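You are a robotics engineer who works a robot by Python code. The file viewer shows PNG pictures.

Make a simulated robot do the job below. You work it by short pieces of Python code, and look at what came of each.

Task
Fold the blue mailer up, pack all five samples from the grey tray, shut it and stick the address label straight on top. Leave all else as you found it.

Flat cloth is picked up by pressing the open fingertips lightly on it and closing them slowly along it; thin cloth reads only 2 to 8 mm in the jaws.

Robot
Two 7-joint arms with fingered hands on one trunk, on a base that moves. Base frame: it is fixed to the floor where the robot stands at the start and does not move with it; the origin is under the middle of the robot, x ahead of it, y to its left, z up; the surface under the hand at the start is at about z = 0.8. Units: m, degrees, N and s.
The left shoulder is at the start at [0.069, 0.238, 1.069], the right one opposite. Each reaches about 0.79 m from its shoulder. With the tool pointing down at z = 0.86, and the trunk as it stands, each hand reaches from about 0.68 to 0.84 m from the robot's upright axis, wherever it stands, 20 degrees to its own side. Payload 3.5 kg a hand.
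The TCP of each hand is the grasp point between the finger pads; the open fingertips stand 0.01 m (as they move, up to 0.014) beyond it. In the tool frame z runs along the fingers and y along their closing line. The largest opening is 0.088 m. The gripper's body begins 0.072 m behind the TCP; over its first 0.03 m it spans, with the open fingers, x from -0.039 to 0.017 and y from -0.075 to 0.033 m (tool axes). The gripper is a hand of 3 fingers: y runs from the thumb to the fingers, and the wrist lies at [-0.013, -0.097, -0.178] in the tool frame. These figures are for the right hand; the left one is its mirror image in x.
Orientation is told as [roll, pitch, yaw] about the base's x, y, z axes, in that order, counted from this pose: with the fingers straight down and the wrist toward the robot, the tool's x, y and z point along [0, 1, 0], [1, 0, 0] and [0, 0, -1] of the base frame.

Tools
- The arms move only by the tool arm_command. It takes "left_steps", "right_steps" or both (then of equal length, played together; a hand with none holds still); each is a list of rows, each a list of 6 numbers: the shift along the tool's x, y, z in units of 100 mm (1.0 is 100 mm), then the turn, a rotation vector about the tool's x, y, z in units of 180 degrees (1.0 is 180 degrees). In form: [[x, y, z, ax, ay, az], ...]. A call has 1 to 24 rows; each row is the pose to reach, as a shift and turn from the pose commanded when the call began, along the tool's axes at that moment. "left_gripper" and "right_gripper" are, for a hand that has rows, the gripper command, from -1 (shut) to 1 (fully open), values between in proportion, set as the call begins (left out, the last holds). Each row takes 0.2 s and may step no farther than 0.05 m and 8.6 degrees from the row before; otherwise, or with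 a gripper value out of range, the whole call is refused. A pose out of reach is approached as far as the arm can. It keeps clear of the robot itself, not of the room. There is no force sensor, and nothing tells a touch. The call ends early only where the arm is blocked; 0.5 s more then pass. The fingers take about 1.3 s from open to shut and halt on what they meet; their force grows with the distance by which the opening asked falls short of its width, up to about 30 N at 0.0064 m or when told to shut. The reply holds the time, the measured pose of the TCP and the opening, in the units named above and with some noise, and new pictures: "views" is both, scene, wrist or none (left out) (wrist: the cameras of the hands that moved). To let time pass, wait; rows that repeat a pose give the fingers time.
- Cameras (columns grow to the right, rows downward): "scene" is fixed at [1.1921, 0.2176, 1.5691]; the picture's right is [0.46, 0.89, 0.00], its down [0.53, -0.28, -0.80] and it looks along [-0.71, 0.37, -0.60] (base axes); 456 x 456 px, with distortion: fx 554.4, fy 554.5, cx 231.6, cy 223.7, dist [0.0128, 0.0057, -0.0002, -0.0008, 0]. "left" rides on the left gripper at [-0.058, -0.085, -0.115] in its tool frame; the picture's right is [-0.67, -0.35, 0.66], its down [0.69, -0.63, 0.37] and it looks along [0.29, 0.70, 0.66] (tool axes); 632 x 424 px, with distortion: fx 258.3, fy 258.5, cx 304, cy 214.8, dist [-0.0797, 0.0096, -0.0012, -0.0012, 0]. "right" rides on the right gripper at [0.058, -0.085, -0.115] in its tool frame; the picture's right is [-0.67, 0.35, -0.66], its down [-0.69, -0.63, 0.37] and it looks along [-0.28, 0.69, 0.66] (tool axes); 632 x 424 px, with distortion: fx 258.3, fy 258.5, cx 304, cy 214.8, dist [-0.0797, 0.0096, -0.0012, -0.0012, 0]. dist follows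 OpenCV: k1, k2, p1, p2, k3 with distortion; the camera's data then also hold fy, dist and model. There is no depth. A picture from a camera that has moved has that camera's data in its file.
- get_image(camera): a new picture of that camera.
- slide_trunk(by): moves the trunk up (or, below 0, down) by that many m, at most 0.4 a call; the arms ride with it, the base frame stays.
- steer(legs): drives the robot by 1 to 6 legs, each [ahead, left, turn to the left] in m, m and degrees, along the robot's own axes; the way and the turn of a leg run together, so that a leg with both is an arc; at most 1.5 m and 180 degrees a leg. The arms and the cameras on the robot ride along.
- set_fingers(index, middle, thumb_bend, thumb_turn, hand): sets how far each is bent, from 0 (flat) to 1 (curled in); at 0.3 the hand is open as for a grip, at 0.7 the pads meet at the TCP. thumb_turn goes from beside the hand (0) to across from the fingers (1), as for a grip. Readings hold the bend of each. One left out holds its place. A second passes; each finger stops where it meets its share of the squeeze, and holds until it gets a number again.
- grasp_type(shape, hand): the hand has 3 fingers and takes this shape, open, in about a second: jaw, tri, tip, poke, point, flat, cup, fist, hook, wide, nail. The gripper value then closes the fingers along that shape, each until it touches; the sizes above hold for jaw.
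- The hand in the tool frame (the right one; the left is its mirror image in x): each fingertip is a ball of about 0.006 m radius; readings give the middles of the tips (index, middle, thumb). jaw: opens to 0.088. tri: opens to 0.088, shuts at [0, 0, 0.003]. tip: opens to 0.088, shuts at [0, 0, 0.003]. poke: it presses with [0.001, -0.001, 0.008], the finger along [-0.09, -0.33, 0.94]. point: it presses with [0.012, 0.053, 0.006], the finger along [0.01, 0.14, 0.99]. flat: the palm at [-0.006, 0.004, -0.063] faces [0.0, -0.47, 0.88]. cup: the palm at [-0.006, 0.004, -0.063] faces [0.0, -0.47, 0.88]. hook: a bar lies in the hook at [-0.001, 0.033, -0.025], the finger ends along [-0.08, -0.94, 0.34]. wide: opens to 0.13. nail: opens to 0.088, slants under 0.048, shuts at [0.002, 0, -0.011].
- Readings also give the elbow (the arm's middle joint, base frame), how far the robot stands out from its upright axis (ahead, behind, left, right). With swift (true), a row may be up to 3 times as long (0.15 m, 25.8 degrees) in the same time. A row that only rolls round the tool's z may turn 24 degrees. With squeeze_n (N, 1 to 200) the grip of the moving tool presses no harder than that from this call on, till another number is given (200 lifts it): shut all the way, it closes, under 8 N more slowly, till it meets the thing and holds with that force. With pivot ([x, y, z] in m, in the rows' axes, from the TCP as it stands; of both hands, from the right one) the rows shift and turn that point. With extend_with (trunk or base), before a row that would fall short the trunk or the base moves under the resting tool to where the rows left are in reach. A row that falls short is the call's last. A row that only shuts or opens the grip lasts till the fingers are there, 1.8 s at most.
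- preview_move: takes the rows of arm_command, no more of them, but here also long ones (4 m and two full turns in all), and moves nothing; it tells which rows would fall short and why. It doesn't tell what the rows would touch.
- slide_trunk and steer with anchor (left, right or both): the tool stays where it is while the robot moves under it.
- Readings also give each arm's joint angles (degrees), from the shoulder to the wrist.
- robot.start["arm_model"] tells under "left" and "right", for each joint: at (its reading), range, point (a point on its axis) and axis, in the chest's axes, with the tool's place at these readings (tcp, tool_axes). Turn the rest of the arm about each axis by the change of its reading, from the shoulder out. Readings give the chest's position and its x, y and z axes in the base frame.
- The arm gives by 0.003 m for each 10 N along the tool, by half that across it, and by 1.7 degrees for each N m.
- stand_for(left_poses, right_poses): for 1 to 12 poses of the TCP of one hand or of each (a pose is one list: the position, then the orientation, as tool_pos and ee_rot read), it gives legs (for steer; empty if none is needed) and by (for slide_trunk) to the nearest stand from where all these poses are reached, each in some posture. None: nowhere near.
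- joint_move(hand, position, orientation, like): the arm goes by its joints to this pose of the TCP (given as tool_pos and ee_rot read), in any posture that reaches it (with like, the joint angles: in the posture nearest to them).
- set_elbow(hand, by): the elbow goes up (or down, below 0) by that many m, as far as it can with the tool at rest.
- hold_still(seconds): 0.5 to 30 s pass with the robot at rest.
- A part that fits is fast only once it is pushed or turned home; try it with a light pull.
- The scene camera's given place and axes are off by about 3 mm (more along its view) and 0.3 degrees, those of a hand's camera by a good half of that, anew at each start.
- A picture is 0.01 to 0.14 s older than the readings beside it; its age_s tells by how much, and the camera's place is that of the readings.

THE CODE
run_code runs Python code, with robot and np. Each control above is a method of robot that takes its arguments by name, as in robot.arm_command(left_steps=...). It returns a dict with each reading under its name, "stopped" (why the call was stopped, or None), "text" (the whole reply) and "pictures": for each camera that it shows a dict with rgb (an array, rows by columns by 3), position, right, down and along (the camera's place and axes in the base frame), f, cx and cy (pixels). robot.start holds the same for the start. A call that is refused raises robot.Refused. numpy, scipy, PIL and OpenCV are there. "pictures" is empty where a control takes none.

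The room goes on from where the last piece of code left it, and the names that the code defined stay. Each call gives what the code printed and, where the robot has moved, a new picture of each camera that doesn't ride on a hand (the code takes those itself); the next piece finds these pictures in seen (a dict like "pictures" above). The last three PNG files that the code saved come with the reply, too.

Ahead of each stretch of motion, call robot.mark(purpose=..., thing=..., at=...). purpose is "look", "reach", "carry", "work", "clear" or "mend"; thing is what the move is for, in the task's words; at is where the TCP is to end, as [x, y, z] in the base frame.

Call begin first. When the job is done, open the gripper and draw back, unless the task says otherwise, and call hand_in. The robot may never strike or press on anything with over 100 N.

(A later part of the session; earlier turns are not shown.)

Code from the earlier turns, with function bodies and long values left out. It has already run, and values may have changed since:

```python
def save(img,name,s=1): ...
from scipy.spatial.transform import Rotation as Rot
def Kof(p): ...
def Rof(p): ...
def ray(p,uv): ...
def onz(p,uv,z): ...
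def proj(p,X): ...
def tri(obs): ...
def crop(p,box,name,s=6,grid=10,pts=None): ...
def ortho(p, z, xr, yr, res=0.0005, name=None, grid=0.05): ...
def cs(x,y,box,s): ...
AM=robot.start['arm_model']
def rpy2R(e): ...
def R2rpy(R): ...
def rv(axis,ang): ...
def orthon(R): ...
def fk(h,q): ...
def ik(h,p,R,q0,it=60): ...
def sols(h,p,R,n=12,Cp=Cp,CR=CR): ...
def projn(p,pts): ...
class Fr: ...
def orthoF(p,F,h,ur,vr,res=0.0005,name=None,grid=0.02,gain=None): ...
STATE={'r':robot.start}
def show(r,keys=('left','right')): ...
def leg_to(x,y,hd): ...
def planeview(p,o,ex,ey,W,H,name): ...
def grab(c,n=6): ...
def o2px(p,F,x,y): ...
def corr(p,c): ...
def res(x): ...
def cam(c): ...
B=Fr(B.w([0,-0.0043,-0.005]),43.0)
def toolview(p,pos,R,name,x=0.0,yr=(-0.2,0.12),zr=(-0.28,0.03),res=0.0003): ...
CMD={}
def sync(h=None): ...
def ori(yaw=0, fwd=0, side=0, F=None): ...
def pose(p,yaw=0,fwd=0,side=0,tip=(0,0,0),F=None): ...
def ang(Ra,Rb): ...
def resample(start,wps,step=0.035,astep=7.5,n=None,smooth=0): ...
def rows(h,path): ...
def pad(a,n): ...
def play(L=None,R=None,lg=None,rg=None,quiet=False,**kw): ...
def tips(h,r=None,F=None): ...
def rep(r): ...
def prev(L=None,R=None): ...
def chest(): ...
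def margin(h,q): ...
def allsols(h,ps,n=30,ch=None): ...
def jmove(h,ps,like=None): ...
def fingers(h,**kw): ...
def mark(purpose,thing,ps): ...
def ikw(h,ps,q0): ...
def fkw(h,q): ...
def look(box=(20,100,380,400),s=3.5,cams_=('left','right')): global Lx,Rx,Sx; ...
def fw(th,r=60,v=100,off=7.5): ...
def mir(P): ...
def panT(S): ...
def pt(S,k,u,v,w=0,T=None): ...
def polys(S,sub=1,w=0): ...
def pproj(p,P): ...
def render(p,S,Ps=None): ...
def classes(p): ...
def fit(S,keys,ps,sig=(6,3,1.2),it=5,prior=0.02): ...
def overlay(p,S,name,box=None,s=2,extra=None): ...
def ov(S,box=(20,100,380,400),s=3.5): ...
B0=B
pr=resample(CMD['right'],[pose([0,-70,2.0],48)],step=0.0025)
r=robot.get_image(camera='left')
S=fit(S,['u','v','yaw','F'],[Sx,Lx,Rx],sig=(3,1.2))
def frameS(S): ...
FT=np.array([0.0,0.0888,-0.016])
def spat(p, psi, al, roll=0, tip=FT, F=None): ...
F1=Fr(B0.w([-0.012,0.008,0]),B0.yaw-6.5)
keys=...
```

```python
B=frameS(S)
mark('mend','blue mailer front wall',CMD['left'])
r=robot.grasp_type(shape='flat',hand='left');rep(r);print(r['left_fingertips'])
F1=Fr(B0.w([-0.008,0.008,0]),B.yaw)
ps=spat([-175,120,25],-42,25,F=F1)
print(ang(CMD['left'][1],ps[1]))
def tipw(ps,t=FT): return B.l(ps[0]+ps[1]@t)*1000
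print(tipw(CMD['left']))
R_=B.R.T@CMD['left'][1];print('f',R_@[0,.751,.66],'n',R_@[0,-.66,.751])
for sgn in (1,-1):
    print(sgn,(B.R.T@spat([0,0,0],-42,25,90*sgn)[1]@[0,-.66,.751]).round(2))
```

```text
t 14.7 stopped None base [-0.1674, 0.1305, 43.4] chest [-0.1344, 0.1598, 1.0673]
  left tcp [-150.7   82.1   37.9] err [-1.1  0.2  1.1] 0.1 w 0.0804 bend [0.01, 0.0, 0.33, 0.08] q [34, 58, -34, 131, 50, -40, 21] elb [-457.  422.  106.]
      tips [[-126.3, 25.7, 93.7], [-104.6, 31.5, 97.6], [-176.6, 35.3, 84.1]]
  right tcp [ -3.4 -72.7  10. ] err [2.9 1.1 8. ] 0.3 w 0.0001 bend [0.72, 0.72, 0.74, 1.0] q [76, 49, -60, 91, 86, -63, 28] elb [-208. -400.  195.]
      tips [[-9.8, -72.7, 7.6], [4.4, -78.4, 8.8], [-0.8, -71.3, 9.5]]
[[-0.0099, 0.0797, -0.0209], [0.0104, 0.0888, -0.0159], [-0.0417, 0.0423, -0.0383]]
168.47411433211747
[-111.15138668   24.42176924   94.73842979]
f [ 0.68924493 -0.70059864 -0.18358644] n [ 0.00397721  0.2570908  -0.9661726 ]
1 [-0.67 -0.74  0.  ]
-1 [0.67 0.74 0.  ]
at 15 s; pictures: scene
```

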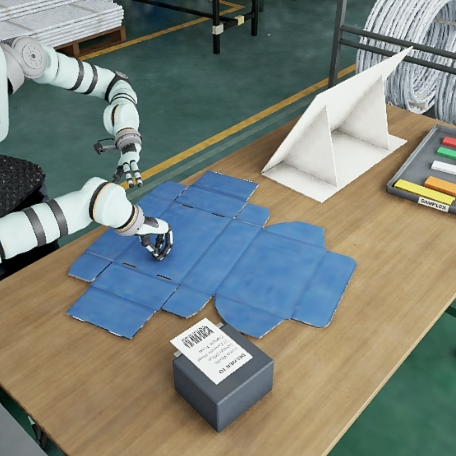

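```python
r=fingers('left',thumb_bend=1.0,thumb_turn=1.0)
w=[spat([-135,55,90],-44,15,130),spat([-160,85,75],-44,20,85),spat([-185,110,55],-44,23,40),spat([-180,120,30],-44,25,0,F=F1)]
pl=resample(CMD['left'],w,astep=8.2)
pr=resample(CMD['right'],[pose([-3,-68,22],48)],step=0.011)
pr+=resample(pr[-1],[pose([0,-8,24],48),pose([0,-3,15],48)],step=0.02)
pr+=resample(pr[-1],[pose([0,-3,9.5],48)],step=0.003)
pr+=resample(pr[-1],[pose([-3,-3,9.5],48,F=F1)],step=0.005)
pr+=resample(pr[-1],[pose([-3,-3,2],48,F=F1)],step=0.004)
n=max(len(pl),len(pr)); pr=[CMD['right']]*(n-len(pr))+pr
print(len(pl),len(pr));prev(L=pl,R=pr)
```

```text
left [0.01, 0.0, 1.0, 0.12] [[-0.0099, 0.0797, -0.0209], [0.0104, 0.0888, -0.0159], [-0.0298, 0.0331, -0.0366]] None
24 24
left hand would fall short: row 23, 24 (row 23: joint 4 at its end (1 is at the shoulder); short by 0.004 m and 198.0 degrees; another posture of the arm reaches the last pose; with extend_with the robot looks for a place from which the rows are in reach)
left fingertips at the last pose, as now bent (base frame): [[0.041, 0.537, 0.836], [0.046, 0.516, 0.83], [0.01, 0.561, 0.873]]
right fingertips at the last pose, as now bent (base frame): [[0.259, 0.529, 0.801], [0.273, 0.53, 0.802], [0.265, 0.533, 0.803]]
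at 17 s; pictures: scene
```

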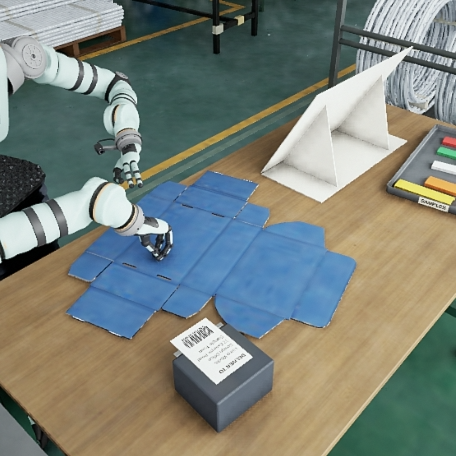

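```python
w=[spat([-125,50,80],-44,12,125),spat([-140,75,55],-44,14,80),spat([-152,95,30],-44,16,35,F=F1),spat([-153,100,10],-44,17,8,F=F1),spat([-152,100,-16],-44,18,0,F=F1)]
pl=resample(CMD['left'],w,astep=8.3)
print(len(pl));prev(L=pl)
q=np.array(STATE['r']['left_joint angles'])
for p_ in pl[::2]:
    q,ok=ikw('left',p_,q);print(q.round(),ok)
```

```text
24
left hand would fall short: row 23, 24 (row 23: joint 4 at its end (1 is at the shoulder); short by 0.004 m and 178.0 degrees; another posture of the arm reaches the last pose; with extend_with the robot looks for a place from which the rows are in reach)
left fingertips at the last pose, as now bent (base frame): [[0.075, 0.537, 0.789], [0.081, 0.516, 0.784], [0.04, 0.562, 0.821]]
[ 34.  59. -33. 130.  54. -39.  25.] True
[ 32.  58. -31. 130.  61. -38.  33.] True
[ 29.  58. -29. 131.  67. -37.  42.] True
[ 26.  57. -28. 131.  71. -36.  50.] True
[ 22.  56. -26. 131.  76. -33.  58.] True
[ 19.  56. -25. 131.  83. -31.  65.] True
[ 16.  56. -23. 131.  87. -28.  73.] True
[ 13.  56. -22. 132.  92. -25.  82.] True
[  9.  57. -20. 133.  95. -22.  91.] True
[  5.  58. -19. 135.  95. -17. 103.] True
[  5.  59. -20. 135.  93. -13. 118.] True
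[  4.  58. -20. 134.  84. -11. 141.] True
at 17 s; pictures: scene
```

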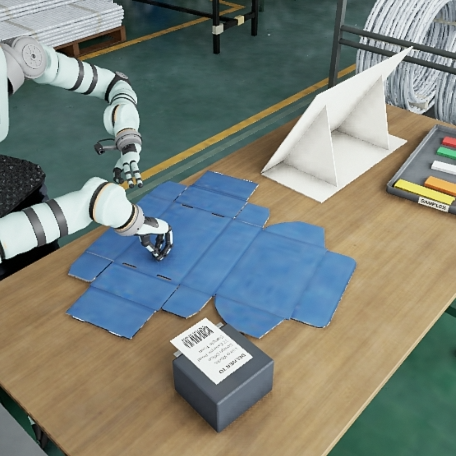

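```python
def swiv(h,ps,eh,q0,it=40):
    # IK with the elbow at height eh (mm over the table)
    cp,cr=chest();q=np.array(q0,float);p=cr.T@(ps[0]-cp);R=cr.T@ps[1];rg=np.array(AM[h]['range']);up=cr[2]
    for k in range(it):
        P_,R_,pts,axs=fk(h,q)
        e=np.r_[p-P_,0.3*Rot.from_matrix(R@R_.T).as_rotvec(),0.3*(0.8+eh/1000-(cp[2]+up@pts[3]))]
        if np.linalg.norm(e)<5e-4: return q,True
        Je=np.r_[np.cross(axs[:3],pts[3]-pts[:3])@up,np.zeros(4)]
        J=np.r_[np.cross(axs,P_-pts).T,0.3*axs.T,0.3*Je[None]]
        dq=np.degrees(np.linalg.solve(J.T@J+1e-4*np.eye(7),J.T@e));dq*=min(1,20/max(1e-9,np.abs(dq).max()));q=np.clip(q+dq,rg[:,0],rg[:,1])
    return q,False
for psi,al in [(-60,0),(-60,10),(-70,5),(-70,15),(-80,10)]:
  print(psi,al)
  for eh in (80,150,220):
    o=[]
    for p_,rl in (([-138,100,-14],0),([-125,100,38],-35),([-58,95,57],-70)):
        q,ok=swiv('left',spat(p_,psi,al,rl,F=F1),eh,[40,60,-40,120,-50,40,-80]);o.append(str(q.round().astype(int).tolist())+('' if ok else 'X'))
    print('  ',eh,*o)
```

```text
-60 0
   80 [14, 57, -31, 106, -15, 47, -143] [14, 56, -20, 113, -21, 33, -88] [28, 53, -24, 102, -35, 27, -33]
   150 [33, 71, -61, 107, 18, 54, -172]X [26, 71, -42, 114, 21, 36, -126] [41, 67, -47, 103, 19, 27, -78]
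   220 [68, 73, -108, 108, 38, 74, -172]X [53, 81, -78, 115, 44, 52, -152] [63, 75, -79, 104, 50, 41, -108]
-60 10
   80 [12, 56, -23, 113, -38, 37, -114] [14, 56, -14, 119, -56, 29, -50] [29, 52, -18, 107, -77, 32, 5]
   150 [26, 72, -46, 114, 6, 35, -150] [23, 71, -31, 119, -4, 21, -92] [39, 67, -38, 108, -28, 16, -26]
   220 [56, 80, -86, 115, 37, 48, -172]X [44, 83, -61, 120, 42, 30, -137] [58, 77, -65, 108, 39, 20, -87]
-70 5
   80 [19, 56, -27, 102, -35, 57, -126] [20, 55, -18, 107, -43, 47, -71] [34, 50, -20, 94, -57, 47, -23]
   150 [35, 70, -54, 102, -4, 56, -151] [30, 70, -39, 108, -7, 42, -98] [45, 65, -44, 95, -17, 37, -48]
   220 [65, 75, -97, 103, 22, 66, -172]X [53, 80, -71, 109, 22, 49, -126] [65, 73, -75, 96, 20, 41, -78]
-70 15
   80 [18, 56, -21, 108, -54, 52, -104] [21, 54, -13, 112, -67, 48, -48] [36, 49, -15, 99, -82, 52, -4]
   150 [30, 70, -43, 109, -21, 43, -126] [29, 70, -30, 113, -34, 35, -68] [45, 64, -36, 99, -50, 36, -16]
   220 [55, 79, -78, 110, 12, 46, -156] [47, 81, -57, 114, 6, 33, -100] [62, 74, -64, 100, -7, 29, -47]
-80 10
   80 [26, 54, -25, 96, -50, 71, -118] [28, 53, -17, 100, -57, 63, -66] [41, 45, -17, 85, -72, 68, -24]
   150 [39, 68, -52, 97, -22, 64, -136] [37, 68, -38, 101, -28, 54, -84] [51, 60, -42, 86, -38, 54, -38]
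   220 [66, 74, -90, 97, 4, 68, -160] [58, 77, -69, 102, 1, 54, -107] [69, 69, -73, 86, -5, 51, -60]
at 17 s; pictures: none, as the robot has not moved
```

```python
HP={'mid':[0.0104,0.0888,-0.016],'idx':[-0.01,0.08,-0.021],'thumb':[0,-0.05,0.001],'cam':[-0.058,-0.085,-0.115],'flange':[0.013,-0.064,-0.125]}
def jpath(h,q1,n=9,F=None):
    F=F or B; q0=np.array(STATE['r'][h+'_joint angles'])
    for t in np.linspace(0,1,n):
        p,R,pts=fkw(h,q0+(q1-q0)*t)
        print(*[k+str((F.l(p+R@(np.array(v)*([1,1,1] if h=='left' else [-1,1,1])))*1000).round().astype(int).tolist()) for k,v in HP.items()],'elb',(F.l(pts[3])*1000).round().astype(int).tolist())
ps=spat([-178,115,35],-65,10,0,F=F1)
q,ok=swiv('left',ps,110,[20,58,-25,112,-45,42,-108]);print(q.round(),ok)
jpath('left',q,F=F1)
```

```text
[   5.   62.  -12.  121.  -40.   44. -109.] True
mid[-84, 26, 100] idx[-106, 20, 96] thumb[-155, 111, 14] cam[-269, 128, 84] flange[-211, 164, 116] elb [-434, 420, 107]
mid[-84, 37, 120] idx[-104, 33, 109] thumb[-122, 138, 30] cam[-251, 153, 62] flange[-206, 180, 116] elb [-449, 424, 104]
mid[-92, 47, 132] idx[-106, 47, 115] thumb[-98, 164, 55] cam[-231, 182, 47] flange[-205, 196, 116] elb [-465, 427, 102]
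mid[-104, 56, 134] idx[-113, 60, 113] thumb[-86, 186, 86] cam[-210, 214, 42] flange[-208, 212, 116] elb [-480, 429, 101]
mid[-119, 64, 127] idx[-121, 73, 106] thumb[-89, 201, 118] cam[-193, 245, 46] flange[-214, 226, 115] elb [-496, 432, 101]
mid[-135, 73, 111] idx[-131, 86, 94] thumb[-105, 205, 145] cam[-183, 272, 58] flange[-223, 238, 112] elb [-511, 434, 102]
mid[-152, 83, 90] idx[-142, 100, 78] thumb[-132, 201, 162] cam[-182, 292, 76] flange[-236, 250, 106] elb [-526, 436, 104]
mid[-169, 95, 64] idx[-156, 114, 59] thumb[-168, 192, 165] cam[-189, 304, 94] flange[-250, 261, 97] elb [-541, 437, 106]
mid[-187, 111, 35] idx[-173, 128, 39] thumb[-209, 182, 154] cam[-204, 308, 109] flange[-266, 273, 86] elb [-556, 438, 110]
at 17 s; pictures: none, as the robot has not moved
```

```python
mark('mend','blue mailer front wall',ps)
r=jmove('left',ps,q)
r=fingers('left',thumb_bend=0.25,thumb_turn=1.0)
pl=resample(CMD['left'],[spat([-176,112,5],-65,10,0,F=F1),spat([-165,108,-17],-65,10,0,F=F1),spat([-140,98,-18],-65,10,0,F=F1)],step=0.012,smooth=1)
pr=resample(CMD['right'],[pose([-3,-68,22],48)],step=0.011)
pr+=resample(pr[-1],[pose([0,-8,24],48),pose([0,-3,15],48)],step=0.02)
pr+=resample(pr[-1],[pose([0,-3,9.5],48)],step=0.003)
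pr+=resample(pr[-1],[pose([-3,-3,9.5],48,F=F1)],step=0.005)
pr+=resample(pr[-1],[pose([-3,-3,2],48,F=F1)],step=0.004)
print(len(pl),len(pr));prev(L=pl,R=pr)
```

```text
Traceback (most recent call last):
  File "code31", line 3, in <module>
    r=jmove('left',ps,q)
  File "code14", line 4, in jmove
    r=robot.joint_move(hand=h,position=[float(x) for x in ps[0]],orientation=[float(x) for x in R2rpy(ps[1])],**kw)
Refused: it found no way there; nothing moved
at 17 s; pictures: scene
```

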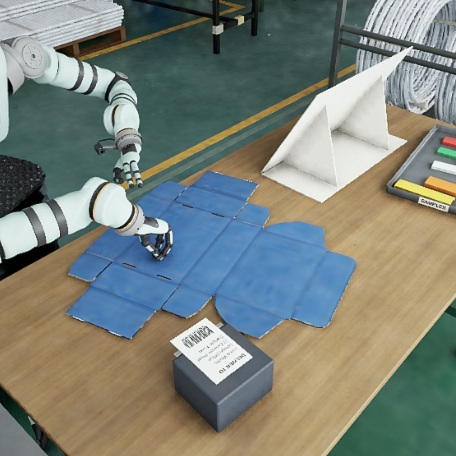

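```python
cands={'a':[spat([-100,50,120],-50,5,210,F=F1),spat([-110,65,125],-55,0,260,F=F1),spat([-140,80,100],-60,3,310,F=F1),spat([-178,115,35],-65,10,360,F=F1)],
'b':[spat([-110,70,110],-60,12,205,F=F1),spat([-125,90,100],-72,12,260,F=F1),spat([-150,105,75],-72,12,310,F=F1),spat([-178,115,35],-65,10,360,F=F1)],
'c':[spat([-110,60,100],-45,25,205,F=F1),spat([-125,80,90],-55,28,260,F=F1),spat([-150,100,70],-65,22,310,F=F1),spat([-178,115,35],-65,10,360,F=F1)]}
for k,w in cands.items():
    pl=resample(CMD['left'],w,astep=8.3);print(k,len(pl));prev(L=pl)
    q=np.array(STATE['r']['left_joint angles'])
    for i,p_ in enumerate(pl):
        q,ok=ikw('left',p_,q)
        if i%4==3 or i==len(pl)-1: print('   ',q.round(),ok)
```

```text
a 21
every row is in reach
left fingertips at the last pose, as now bent (base frame): [[0.049, 0.536, 0.839], [0.047, 0.514, 0.835], [0.021, 0.574, 0.865]]
    [ 33.  70. -34. 129.  39. -17.  -6.] True
    [ 29.  70. -30. 127.  19.  -5. -25.] True
    [ 22.  69. -25. 127.  -1.   5. -46.] True
    [ 14.  66. -18. 125. -21.  21. -69.] True
    [   6.   62.  -12.  122.  -38.   41. -100.] True
    [   5.   61.  -11.  121.  -42.   45. -107.] True
b 22
every row is in reach
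left fingertips at the last pose, as now bent (base frame): [[0.049, 0.536, 0.839], [0.047, 0.514, 0.835], [0.021, 0.574, 0.865]]
    [ 45.  80. -44. 122. 122. -18. -76.] True
    [  33.   70.  -24.  117.  128.  -33. -111.] True
    [  24.   59.  -11.  116.  129.  -46. -143.] True
    [  18.   40.    5.  116.  128.  -67. -168.] True
    [  24.   -8.   39.  121.  137. -135. -170.] True
    [  27.  -16.   48.  122.  155. -159. -169.] True
c 23
every row is in reach
left fingertips at the last pose, as now bent (base frame): [[0.049, 0.536, 0.839], [0.047, 0.514, 0.835], [0.021, 0.574, 0.865]]
    [ 47.  78. -38. 136.  64. -47.   4.] True
    [ 51.  83. -43. 134.  63. -35. -31.] True
    [ 50.  88. -48. 133.  56. -16. -66.] True
    [ 60.  93. -67. 130.  36.  11. -92.] True
    [  36.   90.  -52.  127.   27.   28. -132.] True
    [  27.   86.  -49.  122.   13.   43. -155.] True
at 17 s; pictures: scene
```

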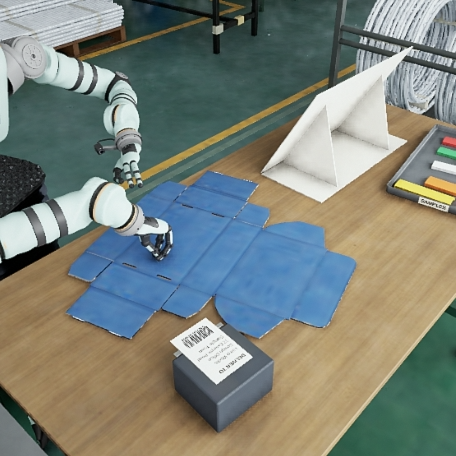

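```python
def jrows(h,q1,ps,n=40):
    q0=np.array(STATE['r'][h+'_joint angles']);P=[fkw(h,q0+(q1-q0)*t)[:2] for t in np.linspace(0,1,n)]
    d0=CMD[h][0]-P[0][0];d1=ps[0]-P[-1][0]
    return [(P[i][0]+d0+(d1-d0)*i/(n-1),P[i][1]) for i in range(1,n-1)]+[ps]
q,ok=swiv('left',ps,110,[20,58,-25,112,-45,42,-108])
pl=resample(CMD['left'],jrows('left',q,ps),astep=8.3)
pr=resample(CMD['right'],[pose([-3,-68,22],48)],step=0.011)
pr+=resample(pr[-1],[pose([0,-8,24],48),pose([0,-3,15],48)],step=0.02)
pr+=resample(pr[-1],[pose([0,-3,9.5],48)],step=0.003)
pr+=resample(pr[-1],[pose([-3,-3,9.5],48,F=F1)],step=0.005)
pr+=resample(pr[-1],[pose([-3,-3,2],48,F=F1)],step=0.004)
n=max(len(pl),len(pr)+5); pr=[CMD['right']]*(n-len(pr))+pr
print(len(pl),len(pr));prev(L=pl,R=pr)
mark('mend','blue mailer',pl[-1])
r=play(L=pl,R=pr)
r=fingers('left',thumb_bend=0.25,thumb_turn=1.0)
look(cams_=());S.update(u=-8,v=8);S=fit(S,['u','v','yaw'],[Sx,Rx],sig=(4,1.2));ov(S)
```

```text
21 21
every row is in reach
left fingertips at the last pose, as now bent (base frame): [[0.049, 0.536, 0.839], [0.047, 0.514, 0.835], [0.021, 0.574, 0.865]]
right fingertips at the last pose, as now bent (base frame): [[0.259, 0.529, 0.801], [0.273, 0.53, 0.802], [0.265, 0.533, 0.803]]
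t 21.5 stopped None base [-0.1674, 0.1305, 43.4] chest [-0.1344, 0.1596, 1.0677]
  left tcp [-218.6  157.9  113.6] err [ 0.6  1.2 -0.7] 0.3 w 0.0394 bend [0.01, 0.0, 0.99, 0.08] q [3, 57, -8, 122, -49, 47, -102] elb [-587.  430.   92.]
      tips [[-195.2, 131.6, 38.5], [-209.4, 114.3, 34.5], [-193.6, 179.6, 62.9]]
  right tcp [-22.7  -0.4  10.2] err [ 3.4 -0.1  8.2] 0.5 w 0.0001 bend [0.72, 0.72, 0.74, 1.0] q [80, 38, -63, 90, 75, -68, 48] elb [-191. -348.  190.]
      tips [[-28.3, 1.1, 10.0], [-15.6, -6.8, 9.0], [-20.4, 0.3, 10.2]]
left [0.01, 0.0, 0.3, 0.47] [[-0.0099, 0.0797, -0.0209], [0.0104, 0.0888, -0.0159], [-0.0612, -0.0494, -0.0197]] None
{'u': 12.3, 'v': 4.0, 'yaw': -6.6, 'F': 1.0, 'h': 0.0, 'rx': 0.0, 'ry': 0.0, 'Bk': 0.0} 232
at 23 s; pictures: scene, l.png, r.png, s.png
```

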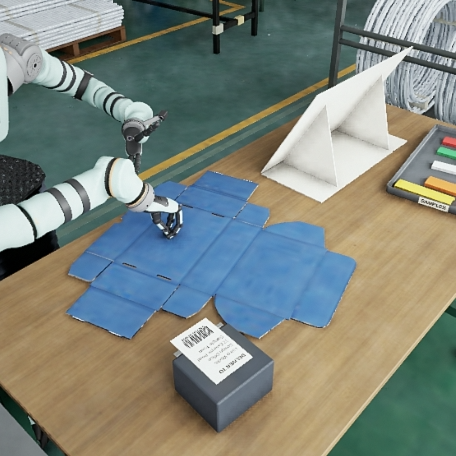

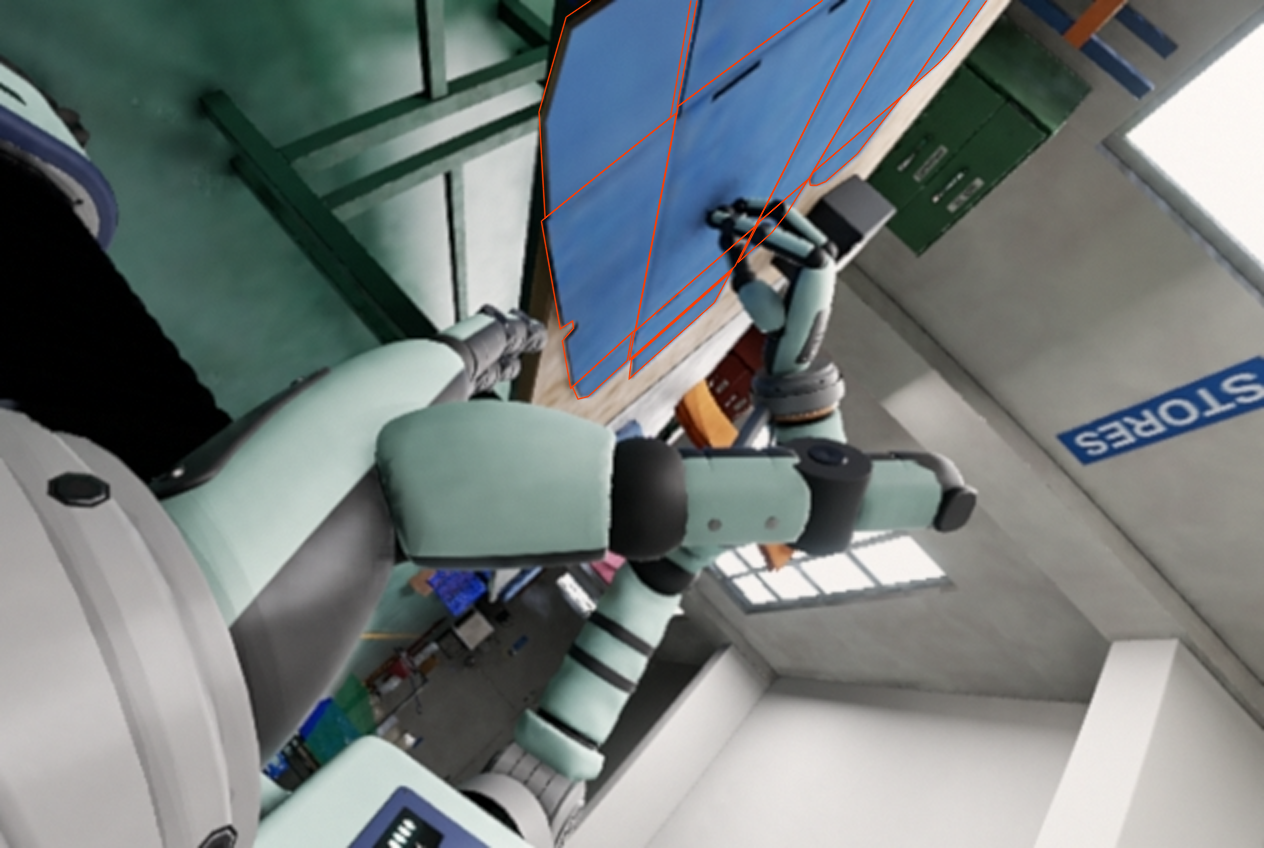

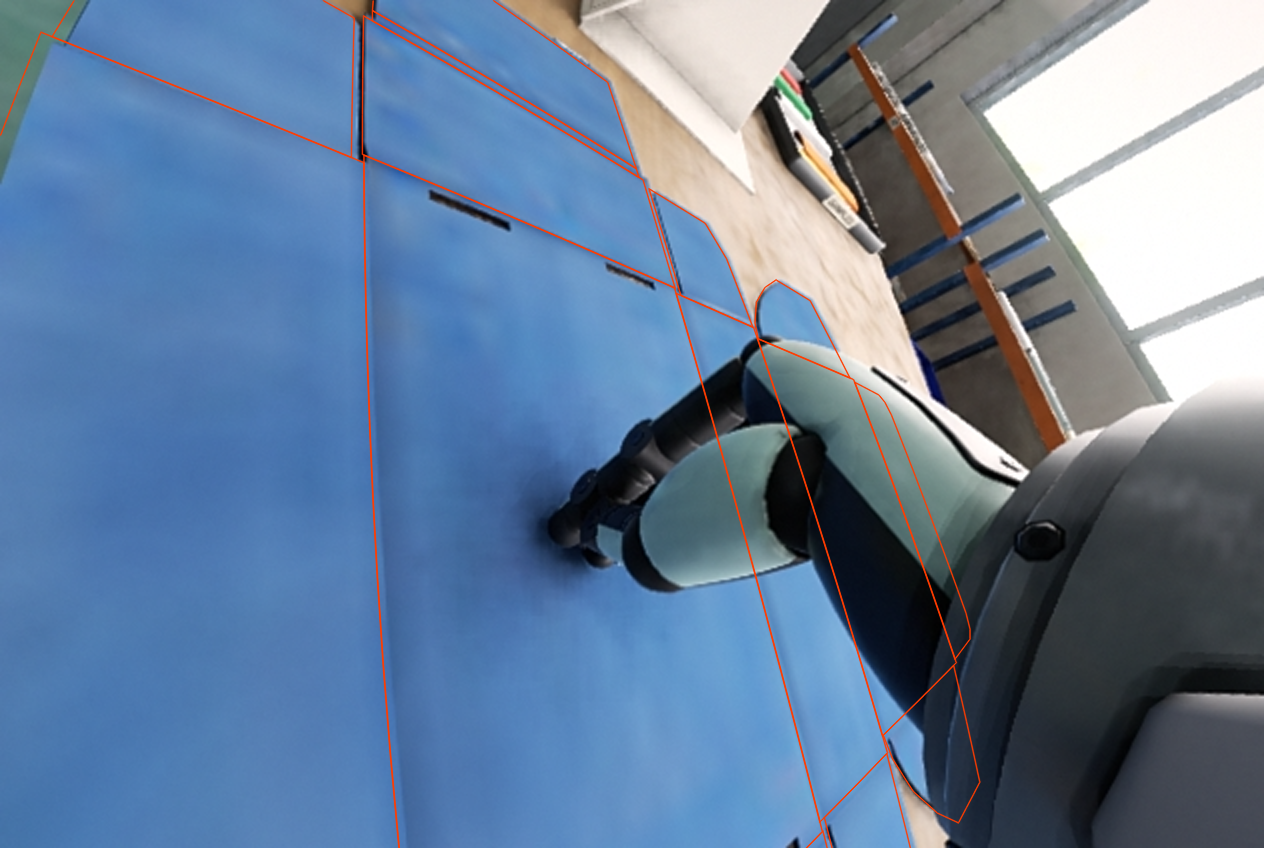

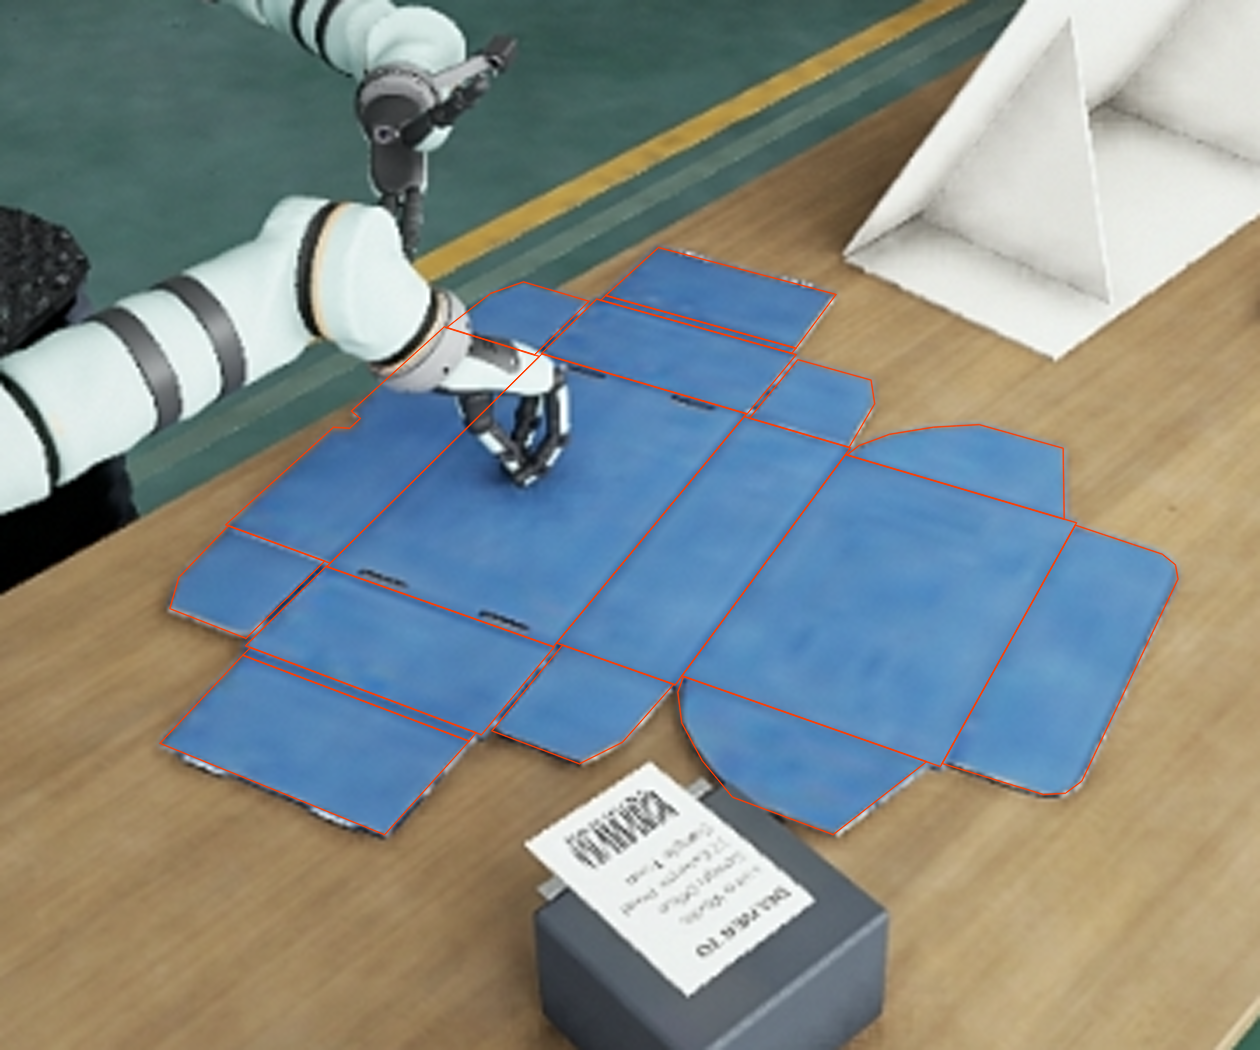

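```python
B=frameS(S)
IT=np.array([-0.0099,0.0797,-0.0209])
pl=resample(CMD['left'],[spat([-178,134,5],-65,10,0,IT),spat([-168,134,-14],-65,10,0,IT),spat([-145,126,-14],-65,10,0,IT)],step=0.013,smooth=1)
pl+=resample(pl[-1],[spat([-145,125,4],-65,10,0,IT),spat([-139,116,11],-65,10,-8,IT),spat(fw(30,57,108),-65,11,-22,IT)],step=0.006)
print(len(pl));prev(L=pl)
mark('work','blue mailer front wall',pl[-1])
r=play(L=pl);print(r['left_fingertips'])
look(cams_=());S['F']=25;S=fit(S,['u','v','yaw','F','eFL'],[Sx,Rx],sig=(4,1.2));ov(S)
```

```text
18
every row is in reach
left fingertips at the last pose, as now bent (base frame): [[0.111, 0.556, 0.823], [0.111, 0.533, 0.827], [0.076, 0.665, 0.901]]
t 27.0 stopped None base [-0.1674, 0.1305, 43.4] chest [-0.1345, 0.1604, 1.0675]
  left tcp [-132.2  145.7   94.5] err [-1.3  1.4 -3.6] 0.5 w 0.1216 bend [0.0, 0.0, 0.29, 0.99] q [20, 58, -21, 113, -47, 37, -75] elb [-514.  425.   86.]
      tips [[-134.6, 107.1, 20.4], [-145.0, 92.8, 23.5], [-134.7, 181.4, 134.9]]
  right tcp [-20.4  -1.2  10.2] err [3.3 0.1 8.2] 0.5 w 0.0001 bend [0.72, 0.72, 0.74, 1.0] q [80, 38, -63, 91, 75, -68, 48] elb [-188. -352.  191.]
      tips [[-26.0, 0.2, 10.0], [-13.3, -7.7, 9.0], [-18.1, -0.6, 10.2]]
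[[-0.0079, 0.0809, -0.0193], [0.0082, 0.0878, -0.0152], [0.0007, -0.054, -0.0004]]
{'u': 12.2, 'v': 1.9, 'yaw': -6.3, 'F': 33.8, 'h': 0.0, 'rx': 0.0, 'ry': 0.0, 'Bk': 0.0, 'eFL': 4.6} 395
at 27 s; pictures: scene, l.png, r.png, s.png
```

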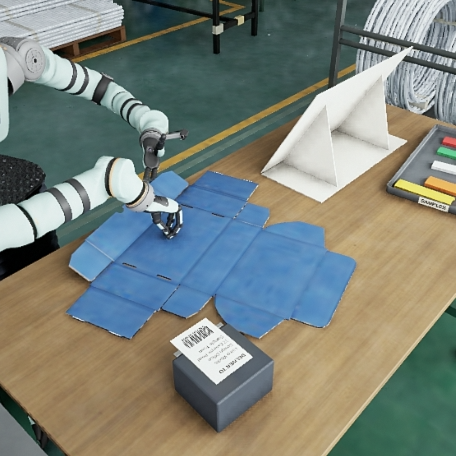

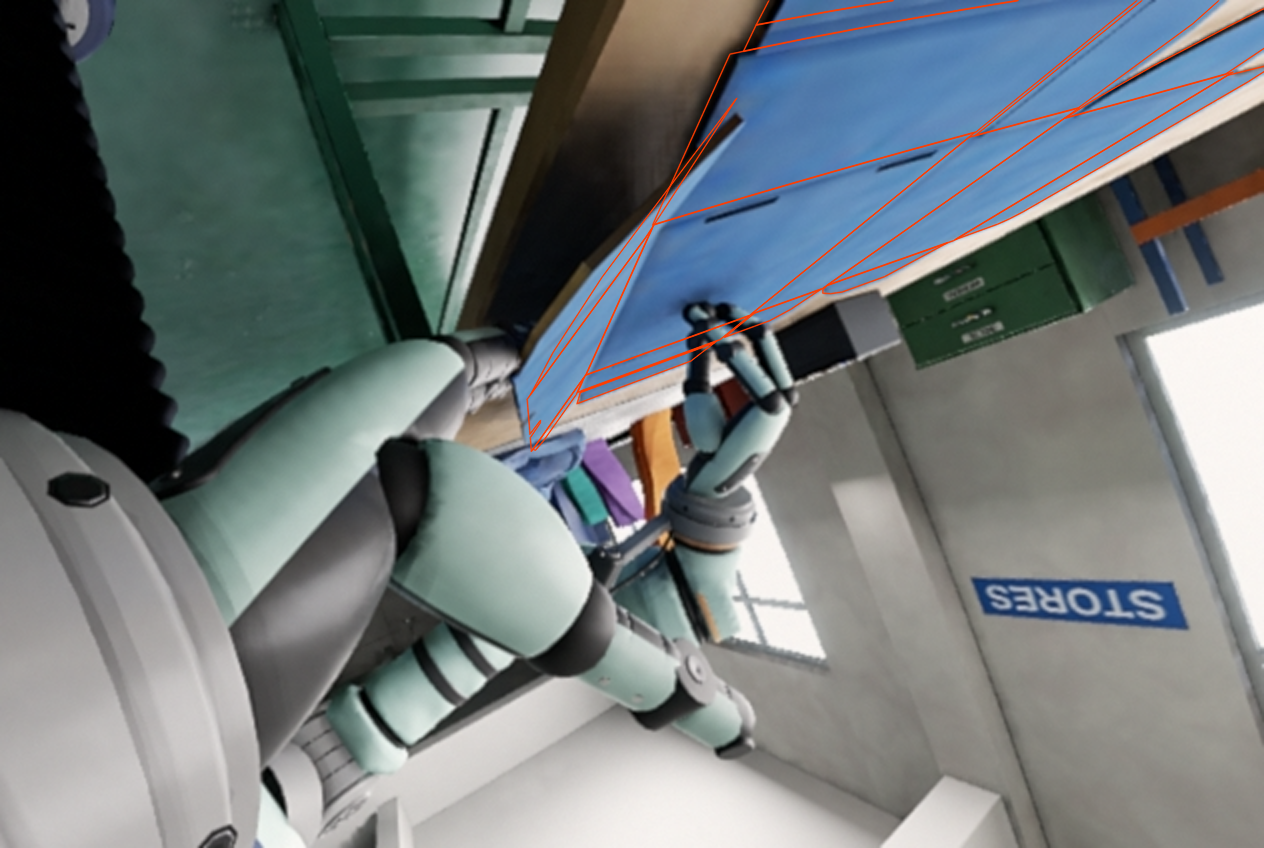

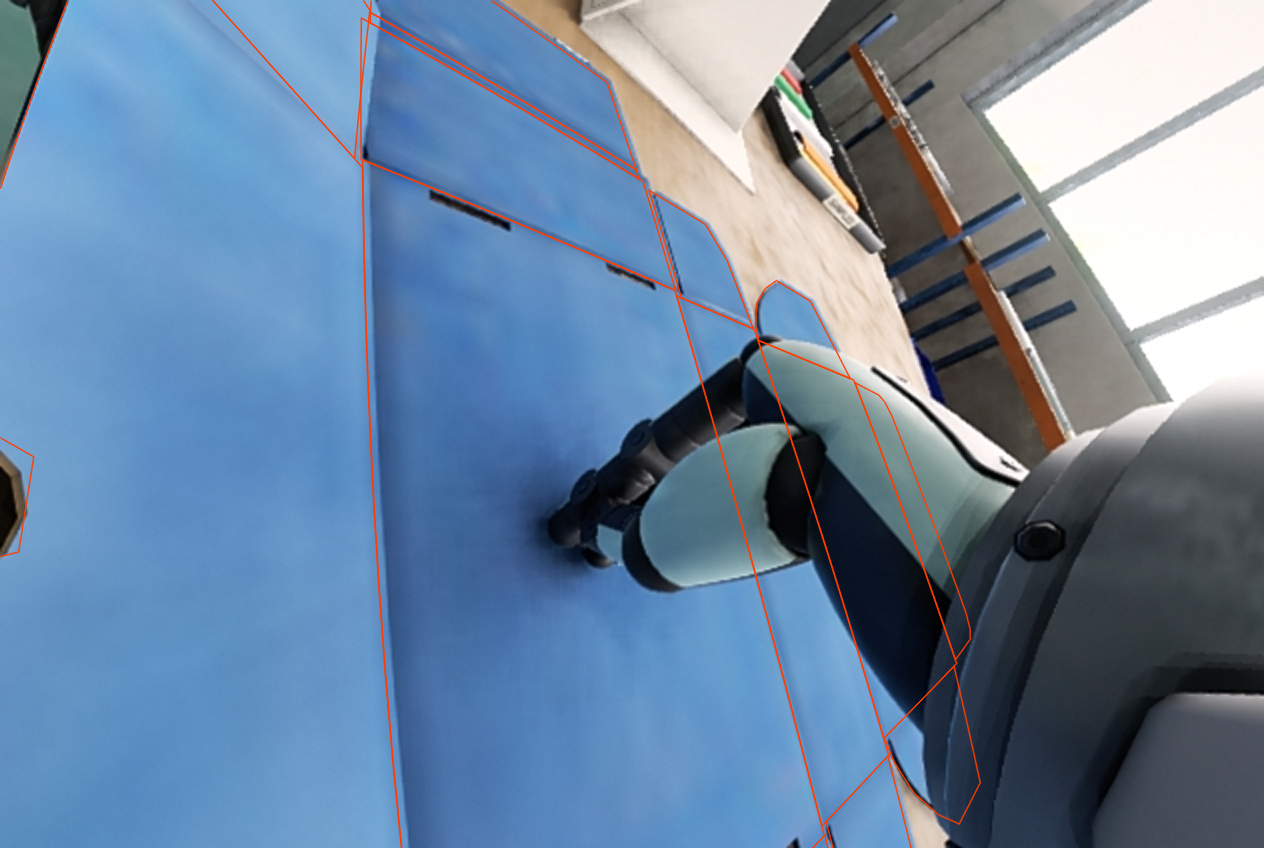

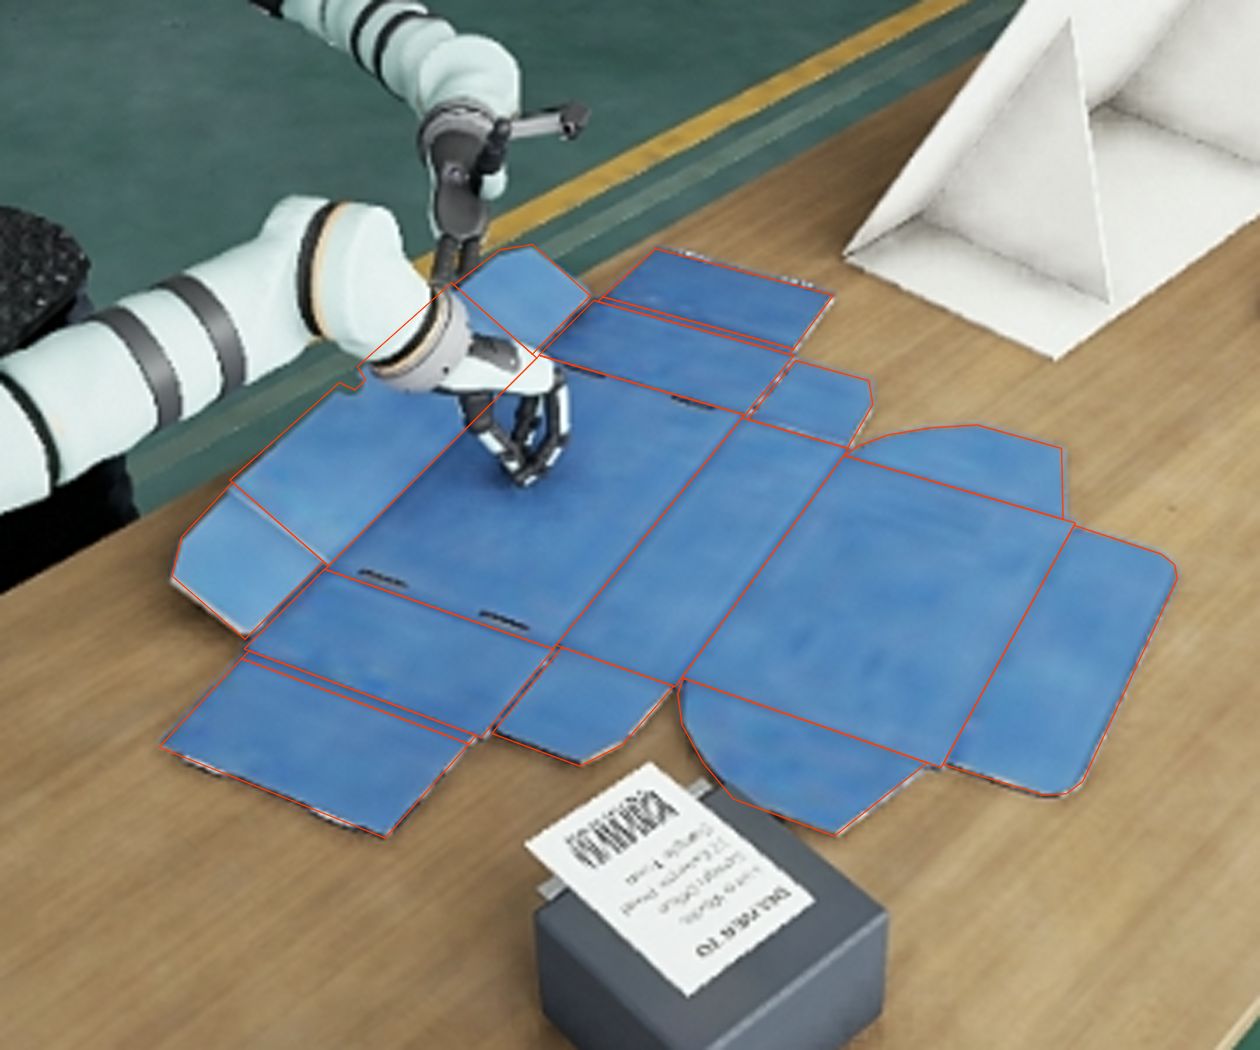

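```python
w=[spat(fw(a,58,v,5),-65,al,rl,IT) for a,v,al,rl in ((45,106,13,-38),(60,104,15,-52),(75,102,17,-66),(88,100,18,-78))]
pl=resample(CMD['left'],w,step=0.008)
pr=resample(CMD['right'],[(CMD['right'][0]-[0,0,0.0015],CMD['right'][1])])
print(len(pl))
mark('work','blue mailer front wall',pl[-1])
r=play(L=pl,R=pr);print(r['left_fingertips'])
look(cams_=());S['F']=85;S=fit(S,['u','v','yaw','F','eFL'],[Sx,Rx],sig=(4,1.2));ov(S)
```

```text
12
t 29.9 stopped None base [-0.1674, 0.1305, 43.4] chest [-0.1343, 0.1598, 1.0675]
  left tcp [-43.9 159.8  94.2] err [-1.2 -0.5 -2. ] 0.7 w 0.1208 bend [0.0, 0.0, 0.29, 0.99] q [58, 76, -56, 109, -33, 16, -6] elb [-417.  451.  220.]
      tips [[-86.2, 99.1, 57.8], [-86.9, 83.6, 70.0], [-27.4, 207.1, 114.6]]
  right tcp [-20.5  -1.2  10.1] err [3.2 0.2 9.6] 0.5 w 0.0001 bend [0.73, 0.72, 0.74, 1.0] q [80, 38, -63, 90, 75, -68, 48] elb [-187. -351.  190.]
      tips [[-26.1, 0.2, 9.9], [-13.4, -7.6, 8.9], [-18.2, -0.5, 10.1]]
[[-0.009, 0.0798, -0.019], [0.008, 0.0892, -0.0155], [0.0007, -0.054, -0.0004]]
{'u': 11.7, 'v': 3.5, 'yaw': -6.5, 'F': 91.9, 'h': 0.0, 'rx': 0.0, 'ry': 0.0, 'Bk': 0.0, 'eFL': 1.2} 430
at 30 s; pictures: scene, l.png, r.png, s.png
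```

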